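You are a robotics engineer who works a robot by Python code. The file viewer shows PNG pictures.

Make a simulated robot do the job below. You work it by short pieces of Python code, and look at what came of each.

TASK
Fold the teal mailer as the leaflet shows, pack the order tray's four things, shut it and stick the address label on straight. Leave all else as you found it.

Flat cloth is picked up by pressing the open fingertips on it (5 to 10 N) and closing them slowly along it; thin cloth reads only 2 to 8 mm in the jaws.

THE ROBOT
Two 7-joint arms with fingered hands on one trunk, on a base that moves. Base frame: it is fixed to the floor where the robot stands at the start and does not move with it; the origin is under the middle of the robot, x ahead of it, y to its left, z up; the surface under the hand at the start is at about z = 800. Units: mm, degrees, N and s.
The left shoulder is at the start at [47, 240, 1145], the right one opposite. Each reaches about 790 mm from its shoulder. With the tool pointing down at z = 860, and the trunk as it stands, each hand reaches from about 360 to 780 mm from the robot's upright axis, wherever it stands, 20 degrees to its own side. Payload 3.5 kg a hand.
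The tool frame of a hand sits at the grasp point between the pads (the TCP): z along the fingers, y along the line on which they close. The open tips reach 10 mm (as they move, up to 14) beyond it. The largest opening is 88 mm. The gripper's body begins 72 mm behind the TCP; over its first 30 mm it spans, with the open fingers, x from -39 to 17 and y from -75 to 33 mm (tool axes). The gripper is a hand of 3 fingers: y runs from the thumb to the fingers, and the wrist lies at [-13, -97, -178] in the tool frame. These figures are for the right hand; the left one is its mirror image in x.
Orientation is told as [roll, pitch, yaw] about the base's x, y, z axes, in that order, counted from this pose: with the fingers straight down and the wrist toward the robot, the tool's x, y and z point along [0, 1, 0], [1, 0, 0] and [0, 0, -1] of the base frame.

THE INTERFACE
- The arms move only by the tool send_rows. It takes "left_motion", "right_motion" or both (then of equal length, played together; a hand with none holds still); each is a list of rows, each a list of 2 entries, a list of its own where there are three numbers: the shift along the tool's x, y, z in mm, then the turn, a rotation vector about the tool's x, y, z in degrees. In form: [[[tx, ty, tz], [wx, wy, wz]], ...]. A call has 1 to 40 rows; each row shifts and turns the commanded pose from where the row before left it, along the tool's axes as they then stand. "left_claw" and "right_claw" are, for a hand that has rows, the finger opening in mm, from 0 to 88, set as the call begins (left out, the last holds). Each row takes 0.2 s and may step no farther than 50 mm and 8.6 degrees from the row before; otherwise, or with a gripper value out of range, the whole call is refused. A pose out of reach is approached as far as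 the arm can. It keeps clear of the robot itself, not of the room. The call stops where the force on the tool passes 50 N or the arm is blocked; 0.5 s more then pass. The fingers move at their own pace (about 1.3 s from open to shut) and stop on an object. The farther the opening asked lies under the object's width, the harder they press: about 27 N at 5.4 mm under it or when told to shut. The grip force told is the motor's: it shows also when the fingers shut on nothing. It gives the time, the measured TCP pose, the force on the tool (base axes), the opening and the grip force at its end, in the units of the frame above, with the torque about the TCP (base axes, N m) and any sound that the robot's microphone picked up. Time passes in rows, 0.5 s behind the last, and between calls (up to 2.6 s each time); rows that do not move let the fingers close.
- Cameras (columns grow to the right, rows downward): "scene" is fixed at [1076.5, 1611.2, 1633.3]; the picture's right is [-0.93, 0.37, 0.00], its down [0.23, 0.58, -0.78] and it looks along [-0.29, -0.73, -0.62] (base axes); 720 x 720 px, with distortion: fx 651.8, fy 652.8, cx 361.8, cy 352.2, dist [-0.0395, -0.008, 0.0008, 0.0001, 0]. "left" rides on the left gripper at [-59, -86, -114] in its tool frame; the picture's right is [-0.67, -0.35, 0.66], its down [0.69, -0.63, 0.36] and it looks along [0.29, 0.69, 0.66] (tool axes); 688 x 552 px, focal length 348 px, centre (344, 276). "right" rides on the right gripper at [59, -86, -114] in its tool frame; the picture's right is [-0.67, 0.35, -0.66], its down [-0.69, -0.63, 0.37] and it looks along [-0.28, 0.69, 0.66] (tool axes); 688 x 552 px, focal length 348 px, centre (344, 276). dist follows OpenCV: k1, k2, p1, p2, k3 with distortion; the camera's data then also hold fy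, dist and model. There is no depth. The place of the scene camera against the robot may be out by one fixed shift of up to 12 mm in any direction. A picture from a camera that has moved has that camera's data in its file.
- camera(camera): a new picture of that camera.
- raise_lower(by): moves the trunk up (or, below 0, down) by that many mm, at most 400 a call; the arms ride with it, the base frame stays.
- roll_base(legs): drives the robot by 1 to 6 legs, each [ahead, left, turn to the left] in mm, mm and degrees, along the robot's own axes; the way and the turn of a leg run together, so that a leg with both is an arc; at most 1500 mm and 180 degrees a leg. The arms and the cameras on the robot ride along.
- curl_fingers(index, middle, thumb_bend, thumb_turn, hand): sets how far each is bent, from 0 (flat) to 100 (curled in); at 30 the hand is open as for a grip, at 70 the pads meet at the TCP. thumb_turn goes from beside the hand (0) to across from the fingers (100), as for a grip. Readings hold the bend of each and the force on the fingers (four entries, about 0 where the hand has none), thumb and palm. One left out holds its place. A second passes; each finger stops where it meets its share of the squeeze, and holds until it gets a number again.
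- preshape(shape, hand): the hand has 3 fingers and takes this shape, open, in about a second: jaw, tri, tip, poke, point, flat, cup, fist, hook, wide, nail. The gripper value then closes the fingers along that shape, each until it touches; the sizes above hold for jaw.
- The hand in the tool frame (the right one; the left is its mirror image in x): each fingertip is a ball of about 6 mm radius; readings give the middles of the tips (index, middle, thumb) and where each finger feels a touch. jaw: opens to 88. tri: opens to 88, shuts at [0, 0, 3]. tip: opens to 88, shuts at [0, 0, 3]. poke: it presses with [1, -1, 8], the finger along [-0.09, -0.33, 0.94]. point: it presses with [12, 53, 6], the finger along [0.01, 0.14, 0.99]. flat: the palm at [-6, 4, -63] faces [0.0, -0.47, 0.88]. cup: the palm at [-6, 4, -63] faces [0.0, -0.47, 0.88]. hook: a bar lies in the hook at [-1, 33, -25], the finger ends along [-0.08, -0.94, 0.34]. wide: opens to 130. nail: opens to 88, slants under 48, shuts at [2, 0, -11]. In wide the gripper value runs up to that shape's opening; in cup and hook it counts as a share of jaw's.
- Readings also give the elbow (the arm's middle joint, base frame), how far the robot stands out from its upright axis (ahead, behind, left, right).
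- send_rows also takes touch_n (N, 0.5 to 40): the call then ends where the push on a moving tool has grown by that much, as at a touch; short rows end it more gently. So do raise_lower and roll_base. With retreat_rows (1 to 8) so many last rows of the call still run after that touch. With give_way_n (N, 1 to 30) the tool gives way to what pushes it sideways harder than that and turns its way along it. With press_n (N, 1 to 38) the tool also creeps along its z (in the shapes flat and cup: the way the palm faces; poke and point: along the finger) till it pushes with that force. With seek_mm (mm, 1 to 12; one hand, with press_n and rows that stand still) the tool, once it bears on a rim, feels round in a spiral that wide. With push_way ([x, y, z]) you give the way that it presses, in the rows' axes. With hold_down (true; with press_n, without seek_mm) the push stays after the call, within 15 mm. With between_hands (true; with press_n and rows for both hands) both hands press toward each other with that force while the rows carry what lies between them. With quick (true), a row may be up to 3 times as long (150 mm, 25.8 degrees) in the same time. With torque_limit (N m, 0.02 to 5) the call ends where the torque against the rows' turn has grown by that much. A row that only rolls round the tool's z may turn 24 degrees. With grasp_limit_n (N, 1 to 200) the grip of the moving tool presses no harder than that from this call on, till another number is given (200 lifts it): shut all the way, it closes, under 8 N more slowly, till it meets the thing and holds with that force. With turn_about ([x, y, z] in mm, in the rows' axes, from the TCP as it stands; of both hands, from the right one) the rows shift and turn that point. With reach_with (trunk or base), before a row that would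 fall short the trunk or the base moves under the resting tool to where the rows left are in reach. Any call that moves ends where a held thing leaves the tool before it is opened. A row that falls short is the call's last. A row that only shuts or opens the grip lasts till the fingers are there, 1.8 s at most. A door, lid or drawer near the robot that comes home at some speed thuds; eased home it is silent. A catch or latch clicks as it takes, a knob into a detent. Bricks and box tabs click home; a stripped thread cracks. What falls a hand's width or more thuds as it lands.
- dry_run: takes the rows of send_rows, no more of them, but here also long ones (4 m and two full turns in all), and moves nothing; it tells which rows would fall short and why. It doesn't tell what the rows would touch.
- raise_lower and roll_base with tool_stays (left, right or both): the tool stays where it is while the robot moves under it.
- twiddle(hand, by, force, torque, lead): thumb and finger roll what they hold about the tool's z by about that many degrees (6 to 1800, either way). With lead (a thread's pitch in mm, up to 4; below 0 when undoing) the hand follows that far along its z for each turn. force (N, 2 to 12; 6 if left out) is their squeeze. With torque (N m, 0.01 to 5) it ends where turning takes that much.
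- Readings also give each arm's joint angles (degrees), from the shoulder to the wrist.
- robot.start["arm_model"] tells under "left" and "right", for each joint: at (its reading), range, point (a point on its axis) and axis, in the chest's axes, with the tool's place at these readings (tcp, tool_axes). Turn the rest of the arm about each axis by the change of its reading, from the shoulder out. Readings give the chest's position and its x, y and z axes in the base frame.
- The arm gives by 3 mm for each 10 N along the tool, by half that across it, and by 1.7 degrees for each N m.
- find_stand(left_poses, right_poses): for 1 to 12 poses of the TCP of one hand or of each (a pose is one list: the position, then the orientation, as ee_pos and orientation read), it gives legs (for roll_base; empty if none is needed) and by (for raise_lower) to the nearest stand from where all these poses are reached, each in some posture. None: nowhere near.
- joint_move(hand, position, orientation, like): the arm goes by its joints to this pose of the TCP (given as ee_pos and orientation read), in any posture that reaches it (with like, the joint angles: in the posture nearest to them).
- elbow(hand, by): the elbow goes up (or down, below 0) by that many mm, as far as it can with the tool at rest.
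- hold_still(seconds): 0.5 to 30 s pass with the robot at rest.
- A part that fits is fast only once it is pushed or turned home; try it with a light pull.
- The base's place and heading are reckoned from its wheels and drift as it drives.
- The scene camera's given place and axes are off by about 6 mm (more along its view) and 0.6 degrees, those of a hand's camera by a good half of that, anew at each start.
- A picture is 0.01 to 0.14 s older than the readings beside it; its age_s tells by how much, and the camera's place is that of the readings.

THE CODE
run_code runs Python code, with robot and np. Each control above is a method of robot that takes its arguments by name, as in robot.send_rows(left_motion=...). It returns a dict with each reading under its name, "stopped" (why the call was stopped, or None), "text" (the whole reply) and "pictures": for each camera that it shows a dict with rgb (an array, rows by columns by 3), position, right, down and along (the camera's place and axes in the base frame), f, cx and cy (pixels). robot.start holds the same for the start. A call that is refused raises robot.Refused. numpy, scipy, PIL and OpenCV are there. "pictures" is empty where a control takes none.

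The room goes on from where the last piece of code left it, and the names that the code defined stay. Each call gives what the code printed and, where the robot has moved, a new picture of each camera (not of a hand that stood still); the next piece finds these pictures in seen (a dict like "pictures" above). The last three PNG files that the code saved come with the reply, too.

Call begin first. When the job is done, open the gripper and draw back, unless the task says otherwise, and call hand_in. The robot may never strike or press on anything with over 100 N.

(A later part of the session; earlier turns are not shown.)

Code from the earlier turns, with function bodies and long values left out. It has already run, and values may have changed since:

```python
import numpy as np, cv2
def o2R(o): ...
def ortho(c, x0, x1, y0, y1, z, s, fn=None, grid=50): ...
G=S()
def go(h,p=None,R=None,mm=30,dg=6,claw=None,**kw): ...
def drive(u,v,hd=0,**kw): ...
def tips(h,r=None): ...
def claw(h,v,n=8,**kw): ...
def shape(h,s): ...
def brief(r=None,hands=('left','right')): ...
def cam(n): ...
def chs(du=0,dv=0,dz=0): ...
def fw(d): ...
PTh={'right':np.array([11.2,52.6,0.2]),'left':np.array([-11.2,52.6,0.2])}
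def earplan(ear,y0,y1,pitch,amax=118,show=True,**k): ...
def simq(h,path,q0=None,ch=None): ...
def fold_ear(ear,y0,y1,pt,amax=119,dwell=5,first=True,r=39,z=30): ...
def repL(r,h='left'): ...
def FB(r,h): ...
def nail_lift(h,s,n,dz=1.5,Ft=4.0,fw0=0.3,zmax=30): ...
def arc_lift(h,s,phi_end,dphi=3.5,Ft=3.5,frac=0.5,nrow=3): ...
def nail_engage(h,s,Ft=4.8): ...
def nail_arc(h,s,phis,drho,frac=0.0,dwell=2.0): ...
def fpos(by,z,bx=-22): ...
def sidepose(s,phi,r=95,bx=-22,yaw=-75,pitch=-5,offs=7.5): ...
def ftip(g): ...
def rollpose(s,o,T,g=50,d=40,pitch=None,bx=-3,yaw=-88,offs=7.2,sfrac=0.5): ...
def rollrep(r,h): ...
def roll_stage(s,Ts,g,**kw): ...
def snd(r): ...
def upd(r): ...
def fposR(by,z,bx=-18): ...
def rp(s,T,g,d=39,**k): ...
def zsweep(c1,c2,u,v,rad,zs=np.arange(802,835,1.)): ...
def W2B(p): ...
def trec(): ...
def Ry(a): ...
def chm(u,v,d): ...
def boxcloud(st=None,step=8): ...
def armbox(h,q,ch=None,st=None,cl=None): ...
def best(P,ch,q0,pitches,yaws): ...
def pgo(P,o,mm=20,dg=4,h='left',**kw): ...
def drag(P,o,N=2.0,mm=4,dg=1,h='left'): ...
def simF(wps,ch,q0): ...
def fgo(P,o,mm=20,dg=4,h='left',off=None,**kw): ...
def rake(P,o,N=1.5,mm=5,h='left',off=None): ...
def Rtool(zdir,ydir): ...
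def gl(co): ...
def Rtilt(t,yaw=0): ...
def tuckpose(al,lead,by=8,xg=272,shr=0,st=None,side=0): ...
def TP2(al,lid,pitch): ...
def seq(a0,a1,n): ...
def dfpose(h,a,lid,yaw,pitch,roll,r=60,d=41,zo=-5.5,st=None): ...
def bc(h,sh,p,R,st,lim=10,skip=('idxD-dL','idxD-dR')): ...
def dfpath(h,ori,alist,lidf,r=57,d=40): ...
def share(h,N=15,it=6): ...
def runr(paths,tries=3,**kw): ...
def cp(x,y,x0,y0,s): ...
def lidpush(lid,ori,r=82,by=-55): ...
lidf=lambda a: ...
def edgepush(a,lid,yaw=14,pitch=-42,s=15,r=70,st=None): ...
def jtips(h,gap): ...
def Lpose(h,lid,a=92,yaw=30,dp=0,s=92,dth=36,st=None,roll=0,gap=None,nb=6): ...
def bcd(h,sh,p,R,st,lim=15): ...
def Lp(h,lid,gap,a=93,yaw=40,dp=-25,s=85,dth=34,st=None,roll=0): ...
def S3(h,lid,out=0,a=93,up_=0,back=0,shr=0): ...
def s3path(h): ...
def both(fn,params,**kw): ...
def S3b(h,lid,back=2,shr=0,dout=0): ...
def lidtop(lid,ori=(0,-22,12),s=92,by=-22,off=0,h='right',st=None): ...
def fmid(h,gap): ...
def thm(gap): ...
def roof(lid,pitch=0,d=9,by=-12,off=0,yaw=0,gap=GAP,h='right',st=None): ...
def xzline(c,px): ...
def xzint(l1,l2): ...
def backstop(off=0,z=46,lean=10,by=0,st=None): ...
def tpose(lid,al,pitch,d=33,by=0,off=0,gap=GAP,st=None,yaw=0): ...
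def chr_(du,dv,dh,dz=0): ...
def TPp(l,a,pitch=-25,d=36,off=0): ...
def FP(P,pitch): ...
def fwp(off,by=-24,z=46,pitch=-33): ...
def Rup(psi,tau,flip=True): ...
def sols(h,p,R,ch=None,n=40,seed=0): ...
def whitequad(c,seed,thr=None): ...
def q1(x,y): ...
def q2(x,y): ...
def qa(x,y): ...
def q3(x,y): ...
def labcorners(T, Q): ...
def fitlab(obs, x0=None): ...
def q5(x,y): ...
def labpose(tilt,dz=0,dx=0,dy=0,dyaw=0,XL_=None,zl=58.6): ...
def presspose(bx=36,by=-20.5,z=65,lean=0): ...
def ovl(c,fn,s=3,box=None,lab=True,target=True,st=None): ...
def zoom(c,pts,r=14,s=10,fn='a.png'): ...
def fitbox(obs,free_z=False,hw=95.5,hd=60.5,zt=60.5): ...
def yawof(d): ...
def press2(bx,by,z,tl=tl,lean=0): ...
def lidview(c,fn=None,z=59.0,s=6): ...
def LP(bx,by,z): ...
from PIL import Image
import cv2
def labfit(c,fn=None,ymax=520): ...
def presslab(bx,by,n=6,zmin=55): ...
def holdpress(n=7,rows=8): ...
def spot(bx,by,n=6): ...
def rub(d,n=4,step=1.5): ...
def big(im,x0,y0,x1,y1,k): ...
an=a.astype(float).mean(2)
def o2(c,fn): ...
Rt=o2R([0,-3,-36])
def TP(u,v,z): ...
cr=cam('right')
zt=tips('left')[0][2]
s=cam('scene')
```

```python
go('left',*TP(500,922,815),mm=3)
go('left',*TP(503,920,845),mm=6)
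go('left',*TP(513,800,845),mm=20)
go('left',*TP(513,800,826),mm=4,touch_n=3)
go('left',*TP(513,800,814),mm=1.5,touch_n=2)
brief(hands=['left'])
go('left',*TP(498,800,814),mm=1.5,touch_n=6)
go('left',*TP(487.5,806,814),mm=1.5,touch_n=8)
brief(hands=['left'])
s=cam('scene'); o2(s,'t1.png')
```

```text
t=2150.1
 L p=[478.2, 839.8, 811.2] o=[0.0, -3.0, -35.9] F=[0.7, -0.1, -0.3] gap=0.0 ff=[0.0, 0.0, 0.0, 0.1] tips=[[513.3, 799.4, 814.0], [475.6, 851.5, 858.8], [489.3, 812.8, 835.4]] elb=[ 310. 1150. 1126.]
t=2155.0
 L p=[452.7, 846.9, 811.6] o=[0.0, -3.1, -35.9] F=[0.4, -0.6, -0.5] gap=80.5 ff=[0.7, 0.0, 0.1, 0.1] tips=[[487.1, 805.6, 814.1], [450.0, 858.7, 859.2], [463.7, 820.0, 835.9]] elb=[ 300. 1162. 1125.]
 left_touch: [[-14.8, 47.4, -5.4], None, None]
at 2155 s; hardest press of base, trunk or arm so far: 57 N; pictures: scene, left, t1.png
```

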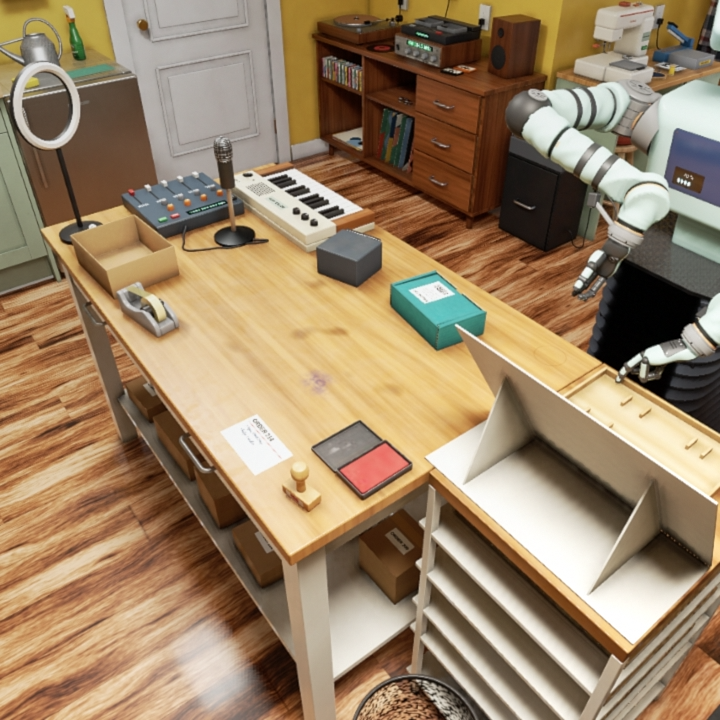

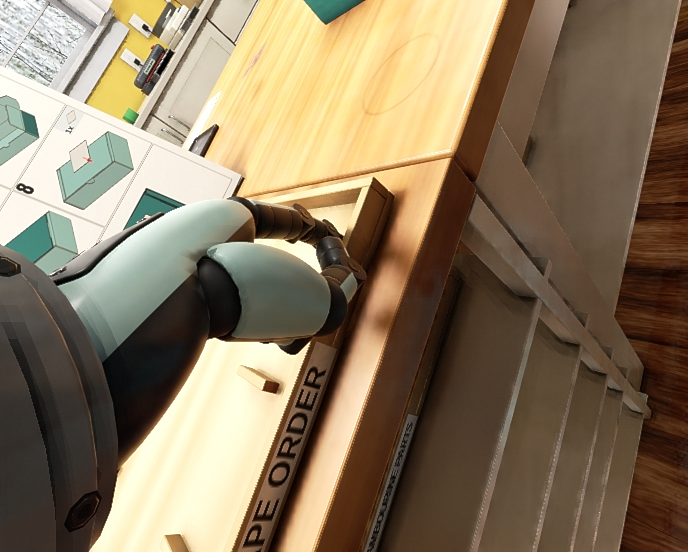

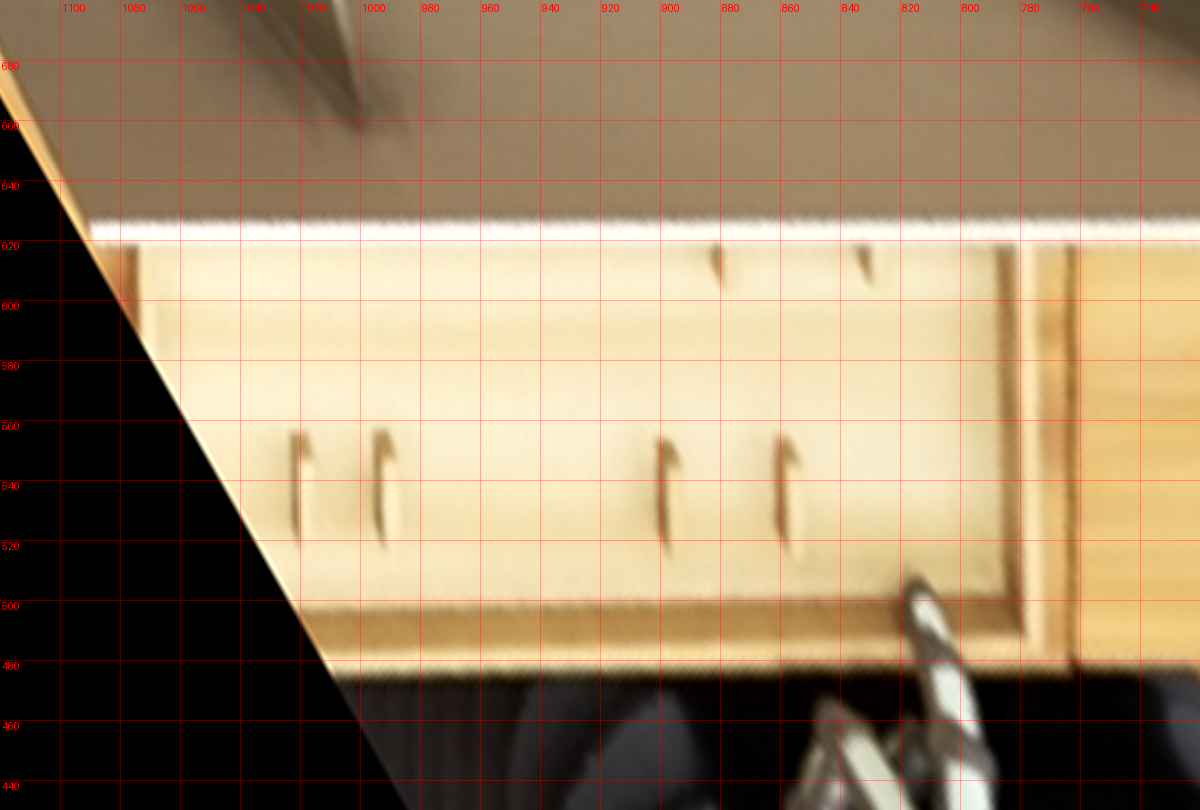

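```python
go('left',*TP(497,806,816),mm=3)
go('left',*TP(500,810,860),mm=8)
go('left',*TP(560,900,960),mm=25)
brief()
cl=cam('left')
O=np.array([700,1160,770.]); ex=np.array([0,-1,0.]); ez=np.array([160,0,257.]); ez/=np.linalg.norm(ez)
def planeview(c,O,ex,ey,w,h,s,fn):
    xs=np.arange(0,w,1/s); ys=np.arange(0,h,1/s); X,Y=np.meshgrid(xs,ys)
    P=O+X[...,None]*ex+Y[...,None]*ey
    d=P-np.array(c['position']); r_,dn,al=[np.array(c[k]) for k in ('right','down','along')]
    U=c['cx']+c['f']*(d@r_)/(d@al); V=c['cy']+c['f']*(d@dn)/(d@al)
    im=cv2.remap(c['rgb'],U.astype(np.float32),V.astype(np.float32),cv2.INTER_CUBIC); Image.fromarray(im).save(fn)
planeview(cl,np.array([720,1160,800.])+ez*320,ex,-ez,460,340,3,'leaf.png')
```

```text
t=2159.4
 L p=[524.3, 938.9, 958.2] o=[-0.1, -3.1, -35.9] F=[-0.2, 0.9, 0.7] gap=80.5 ff=[0.0, 0.0, 0.0, 0.0] tips=[[558.6, 897.7, 960.7], [521.6, 950.7, 1005.8], [535.3, 912.0, 982.5]] elb=[ 243. 1186. 1247.]
 R p=[497.3, 679.3, 958.4] o=[12.2, 61.8, -166.5] F=[-0.1, 0.1, 1.2] gap=9.8 ff=[0.0, 0.1, 0.0, 0.1] tips=[[495.4, 673.5, 947.1], [494.0, 687.9, 946.3], [505.0, 680.8, 968.4]] elb=[ 409.  428. 1211.]
at 2159 s; hardest press of base, trunk or arm so far: 57 N; pictures: scene, left, leaf.png
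```

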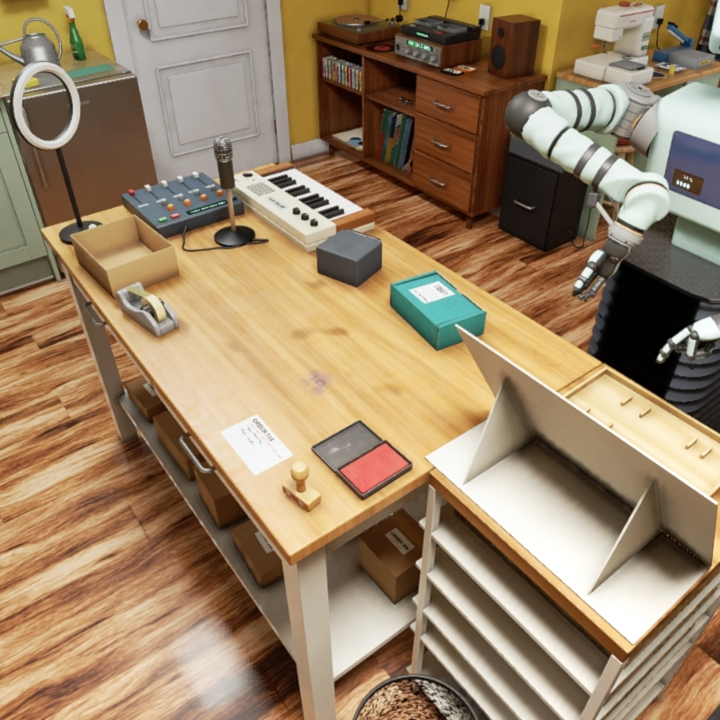

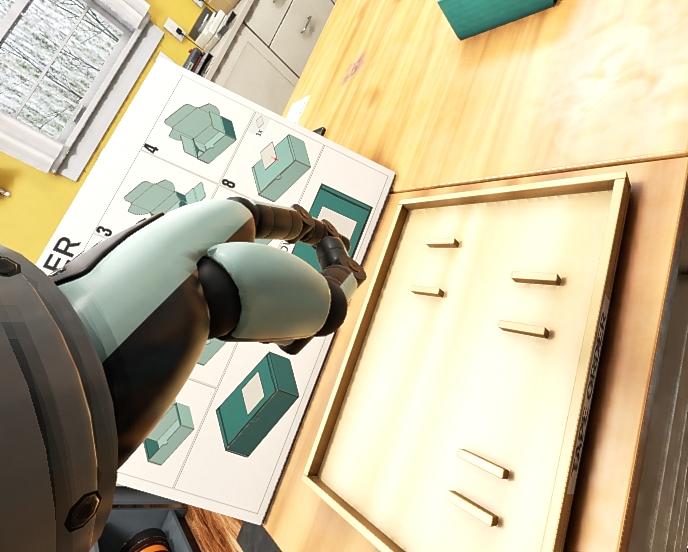

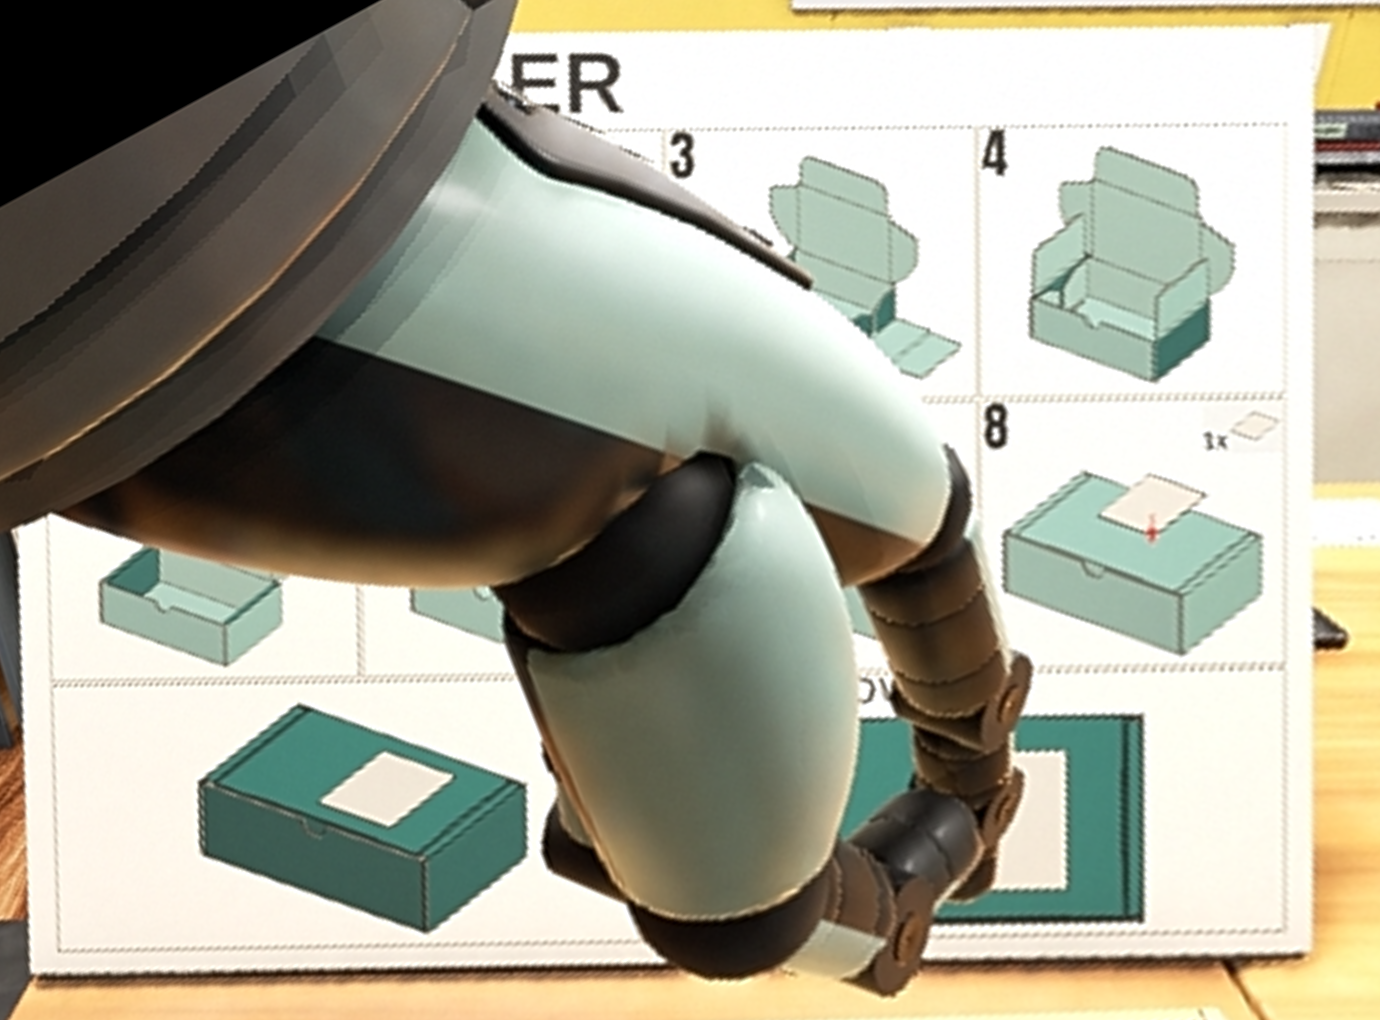

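```python
shape('left','jaw')
claw('left',88,6)
claw('right',88,8,grasp_limit_n=200)
brief()
drive(-20,380,0)
upd(robot.hold_still(seconds=5))
brief(); print(G.snd[-3:])
s=cam('scene'); cr=cam('right'); cl=cam('left')
b=np.array(s['rgb']); bn=b.astype(float).mean(2); bn*=np.median(an/np.maximum(bn,1))
Image.fromarray(np.dstack([an,bn,bn]).clip(0,255).astype(np.uint8)).resize((1440,1440),Image.BICUBIC).save('ana.png')
lidview(cr,'lv_r.png',z=56.5); lidview(cl,'lv_l.png',z=56.5)
```

```text
t=2168.3
 L p=[524.2, 938.9, 957.9] o=[-0.2, -3.0, -35.8] F=[-0.1, -0.2, -1.0] gap=82.5 ff=[0.0, 0.0, 0.0, 0.0] tips=[[561.3, 906.6, 958.9], [569.7, 917.0, 957.5], [483.3, 967.5, 953.4]] elb=[ 243. 1186. 1247.]
 R p=[497.3, 679.3, 958.4] o=[12.2, 61.8, -166.5] F=[-0.4, 0.4, -0.1] gap=83.0 ff=[0.0, 0.0, 0.0, 0.0] tips=[[476.8, 668.3, 914.6], [477.4, 684.3, 913.4], [521.9, 684.3, 1003.6]] elb=[ 409.  428. 1211.]
 left_mean force: [0.02, -0.14, 0.03]
 right_mean force: [0.09, -0.01, -0.03]
base [-1.66126738e+01  3.75288621e+02  2.00000000e-01] None
t=2175.6
 L p=[462.0, 627.7, 958.2] o=[-0.1, -3.1, -35.8] F=[0.2, 0.5, -0.5] gap=82.5 ff=[0.0, 0.1, 0.1, 0.1] tips=[[499.2, 595.4, 959.3], [507.6, 605.7, 957.9], [421.1, 656.3, 953.6]] elb=[ 181.  871. 1244.]
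 R p=[436.7, 365.7, 957.6] o=[12.2, 61.8, -166.1] F=[0.9, 0.3, -1.1] gap=83.0 ff=[0.0, 0.1, 0.1, 0.0] tips=[[416.3, 354.5, 913.8], [416.7, 370.5, 912.6], [461.3, 370.9, 1002.8]] elb=[ 352.  117. 1209.]
 left_mean force: [0.06, -0.02, -0.04]
 right_mean force: [0.12, 0.04, -0.01]
[(966.2, 'heard', 'click, click'), (974.8, 'click, click'), (1058.3, 'click, click')]
at 2176 s; hardest press of base, trunk or arm so far: 57 N; pictures: scene, right, left, ana.png, lv_r.png, lv_l.png
```

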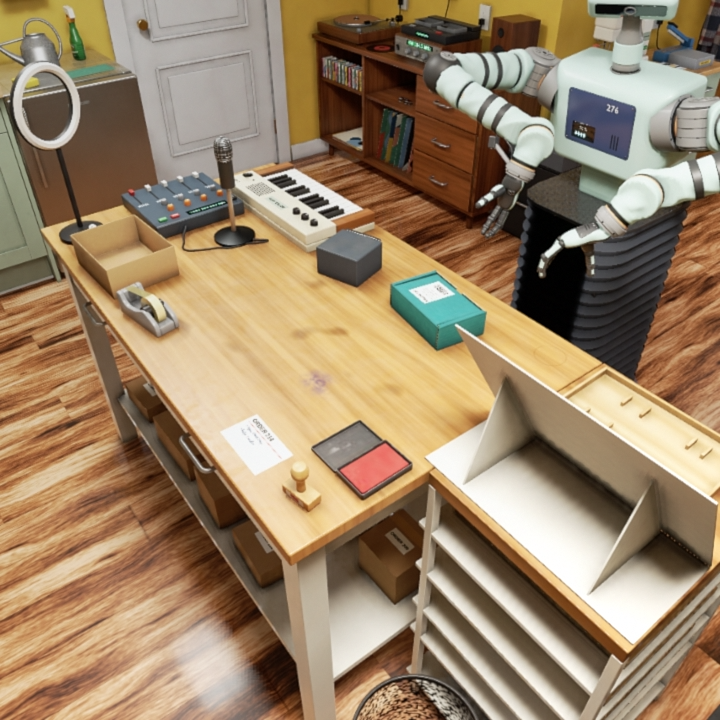

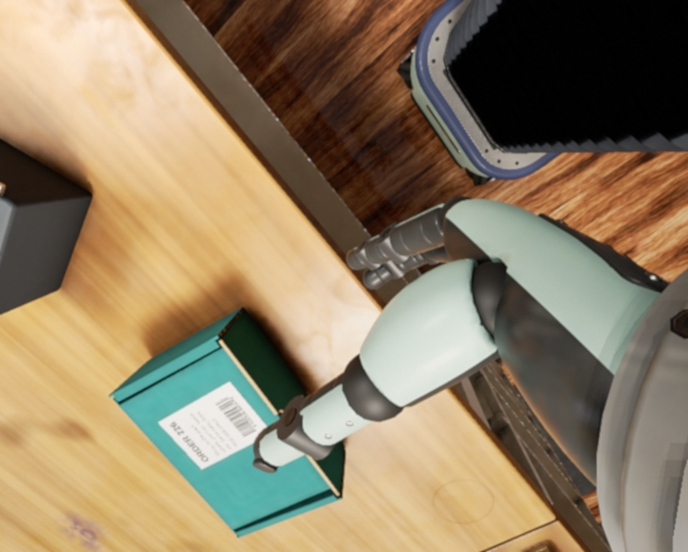

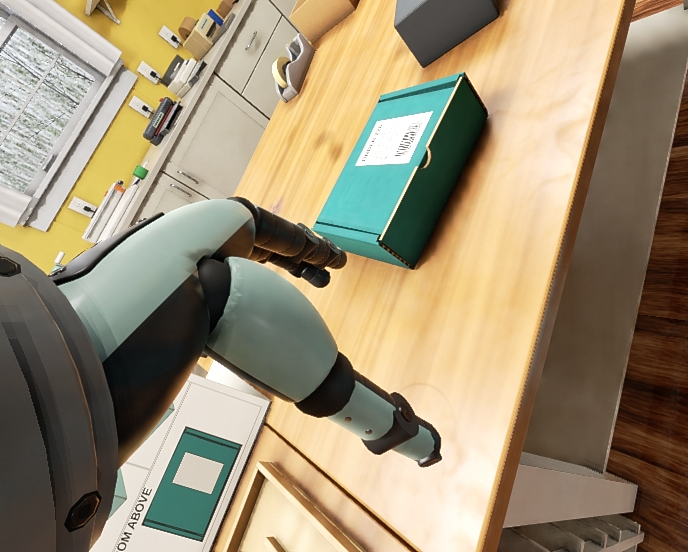

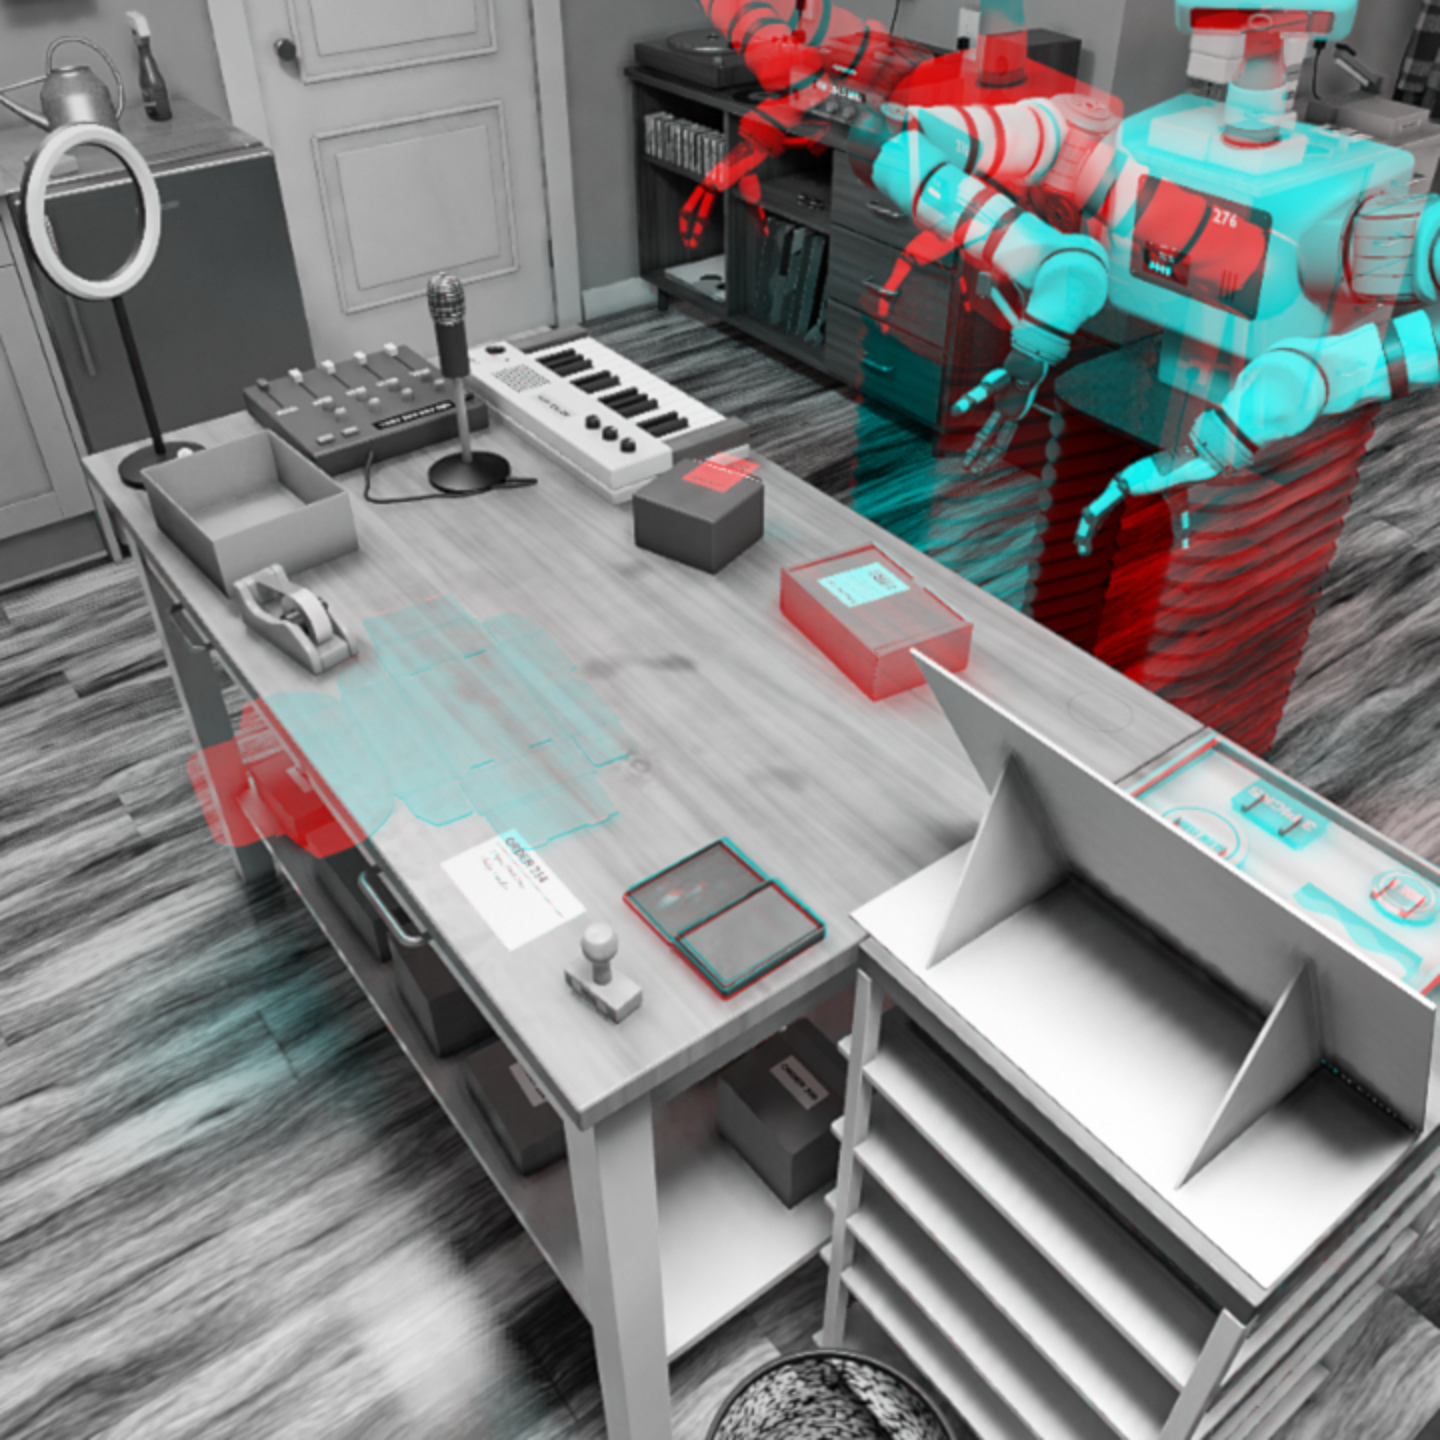

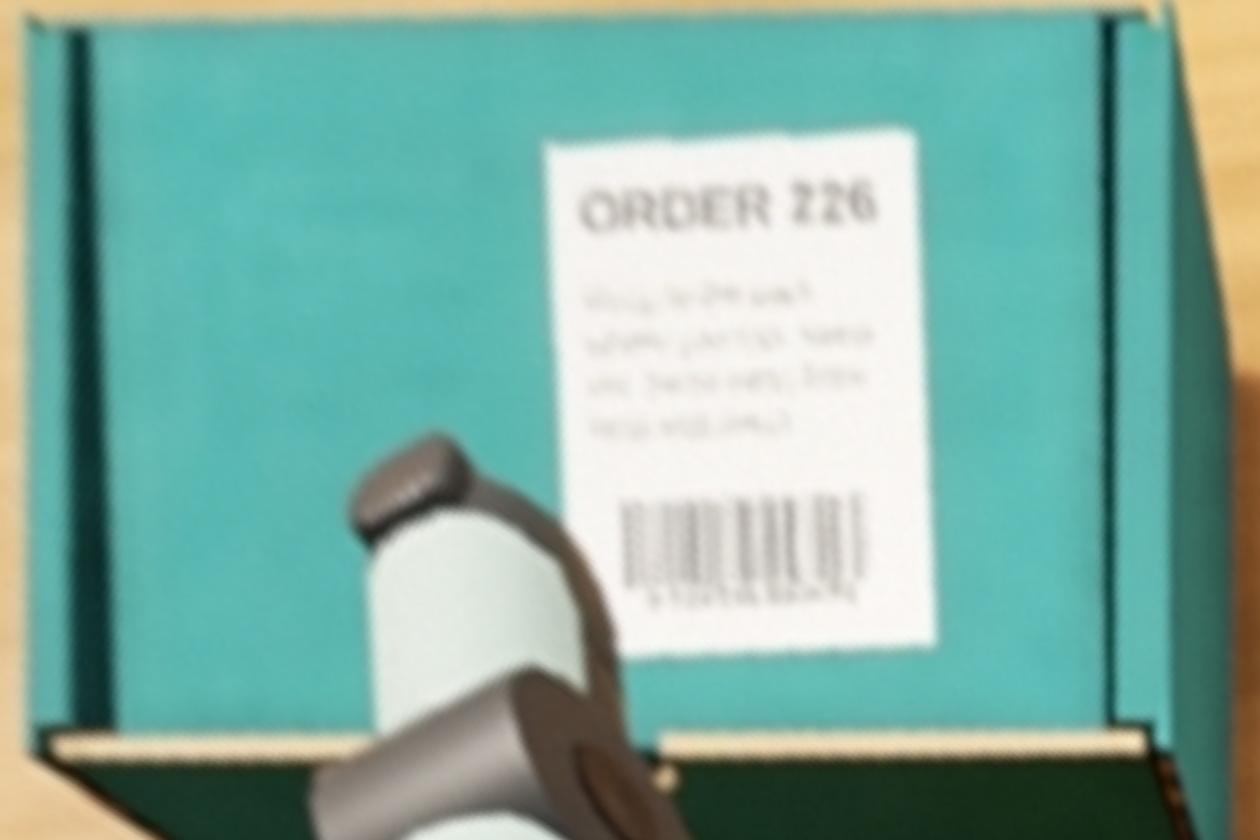

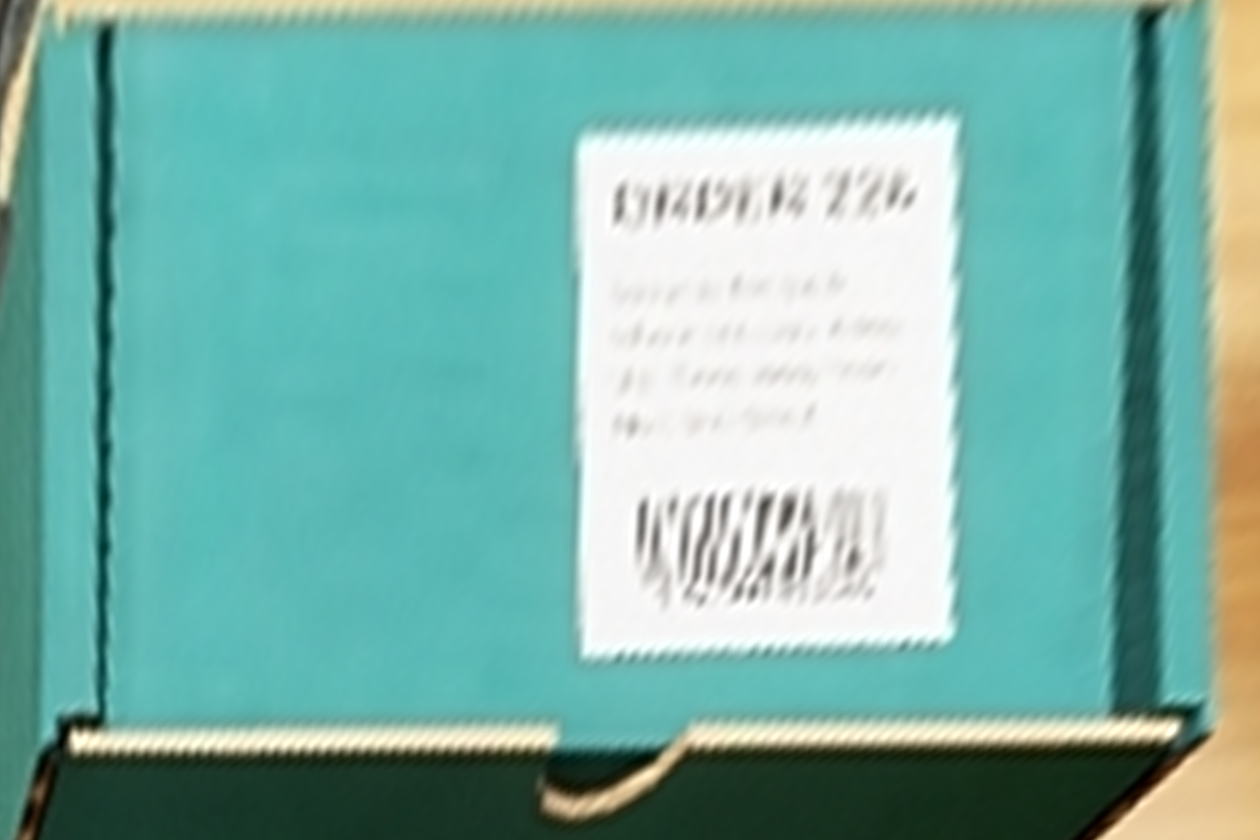

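```python
drive(-120,380,0)
upd(robot.hold_still(seconds=3))
brief()
```

```text
base [-1.22217924e+02  3.84028253e+02  1.00000000e-01] None
t=2180.4
 L p=[359.6, 631.8, 958.6] o=[-0.1, -3.1, -35.7] F=[0.5, 0.2, -0.2] gap=82.5 ff=[0.0, 0.1, 0.0, 0.0] tips=[[396.8, 599.6, 959.7], [405.2, 609.9, 958.3], [318.7, 660.3, 954.0]] elb=[  81.  880. 1249.]
 R p=[335.0, 371.0, 958.9] o=[12.2, 61.8, -166.1] F=[-0.3, 0.6, -0.3] gap=83.0 ff=[0.0, 0.0, 0.1, 0.1] tips=[[314.6, 359.8, 915.1], [315.1, 375.8, 913.9], [359.6, 376.1, 1004.1]] elb=[ 249.  121. 1207.]
 left_mean force: [-0.02, 0.0, 0.08]
 right_mean force: [0.09, -0.05, 0.0]
at 2180 s; hardest press of base, trunk or arm so far: 57 N; pictures: scene, right, left
```

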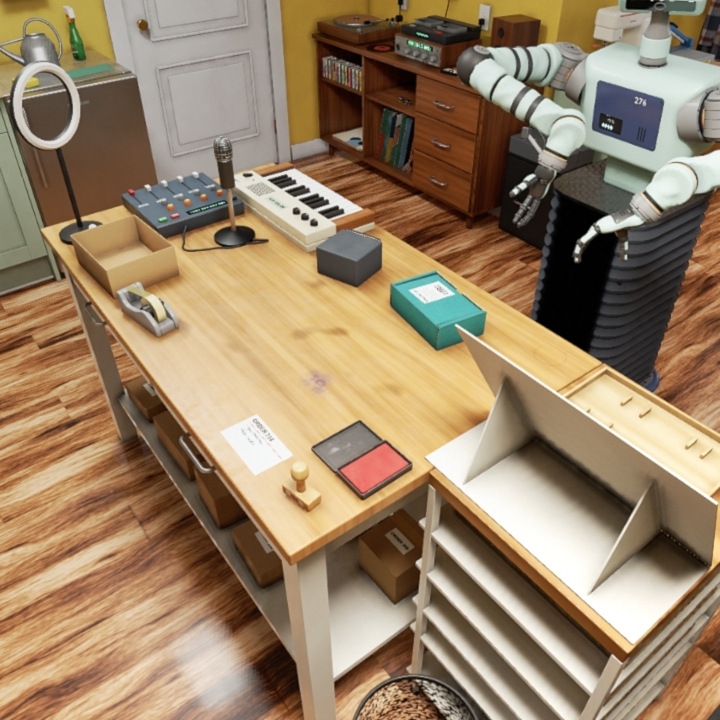

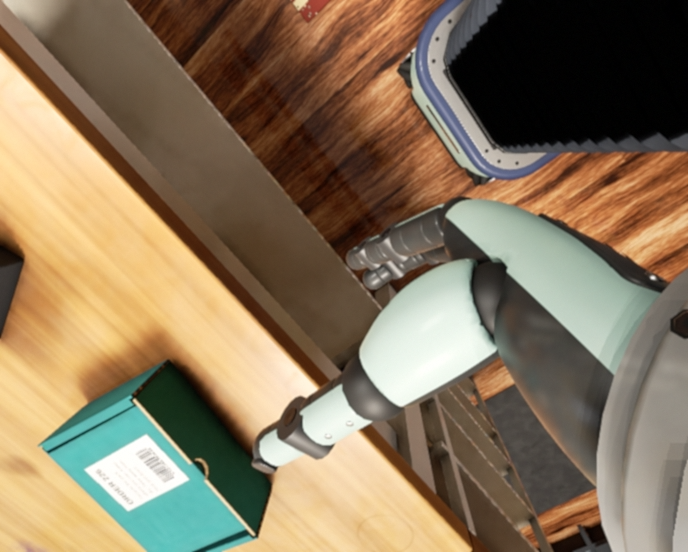

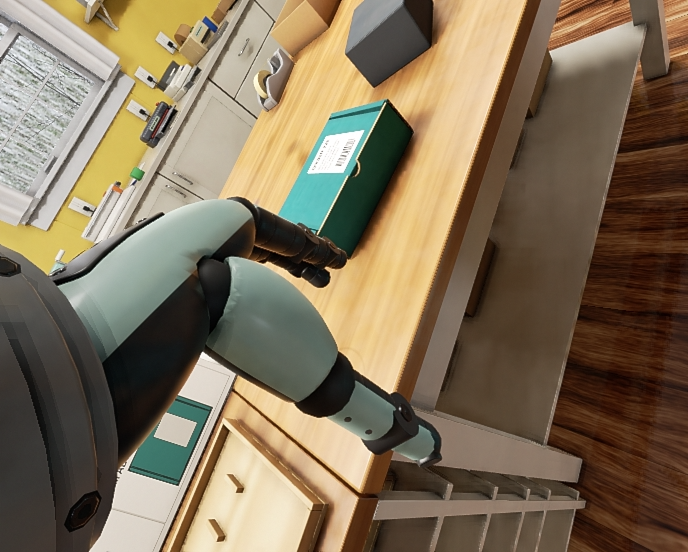

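Request:
hand_in()

```text
Handed in.
```

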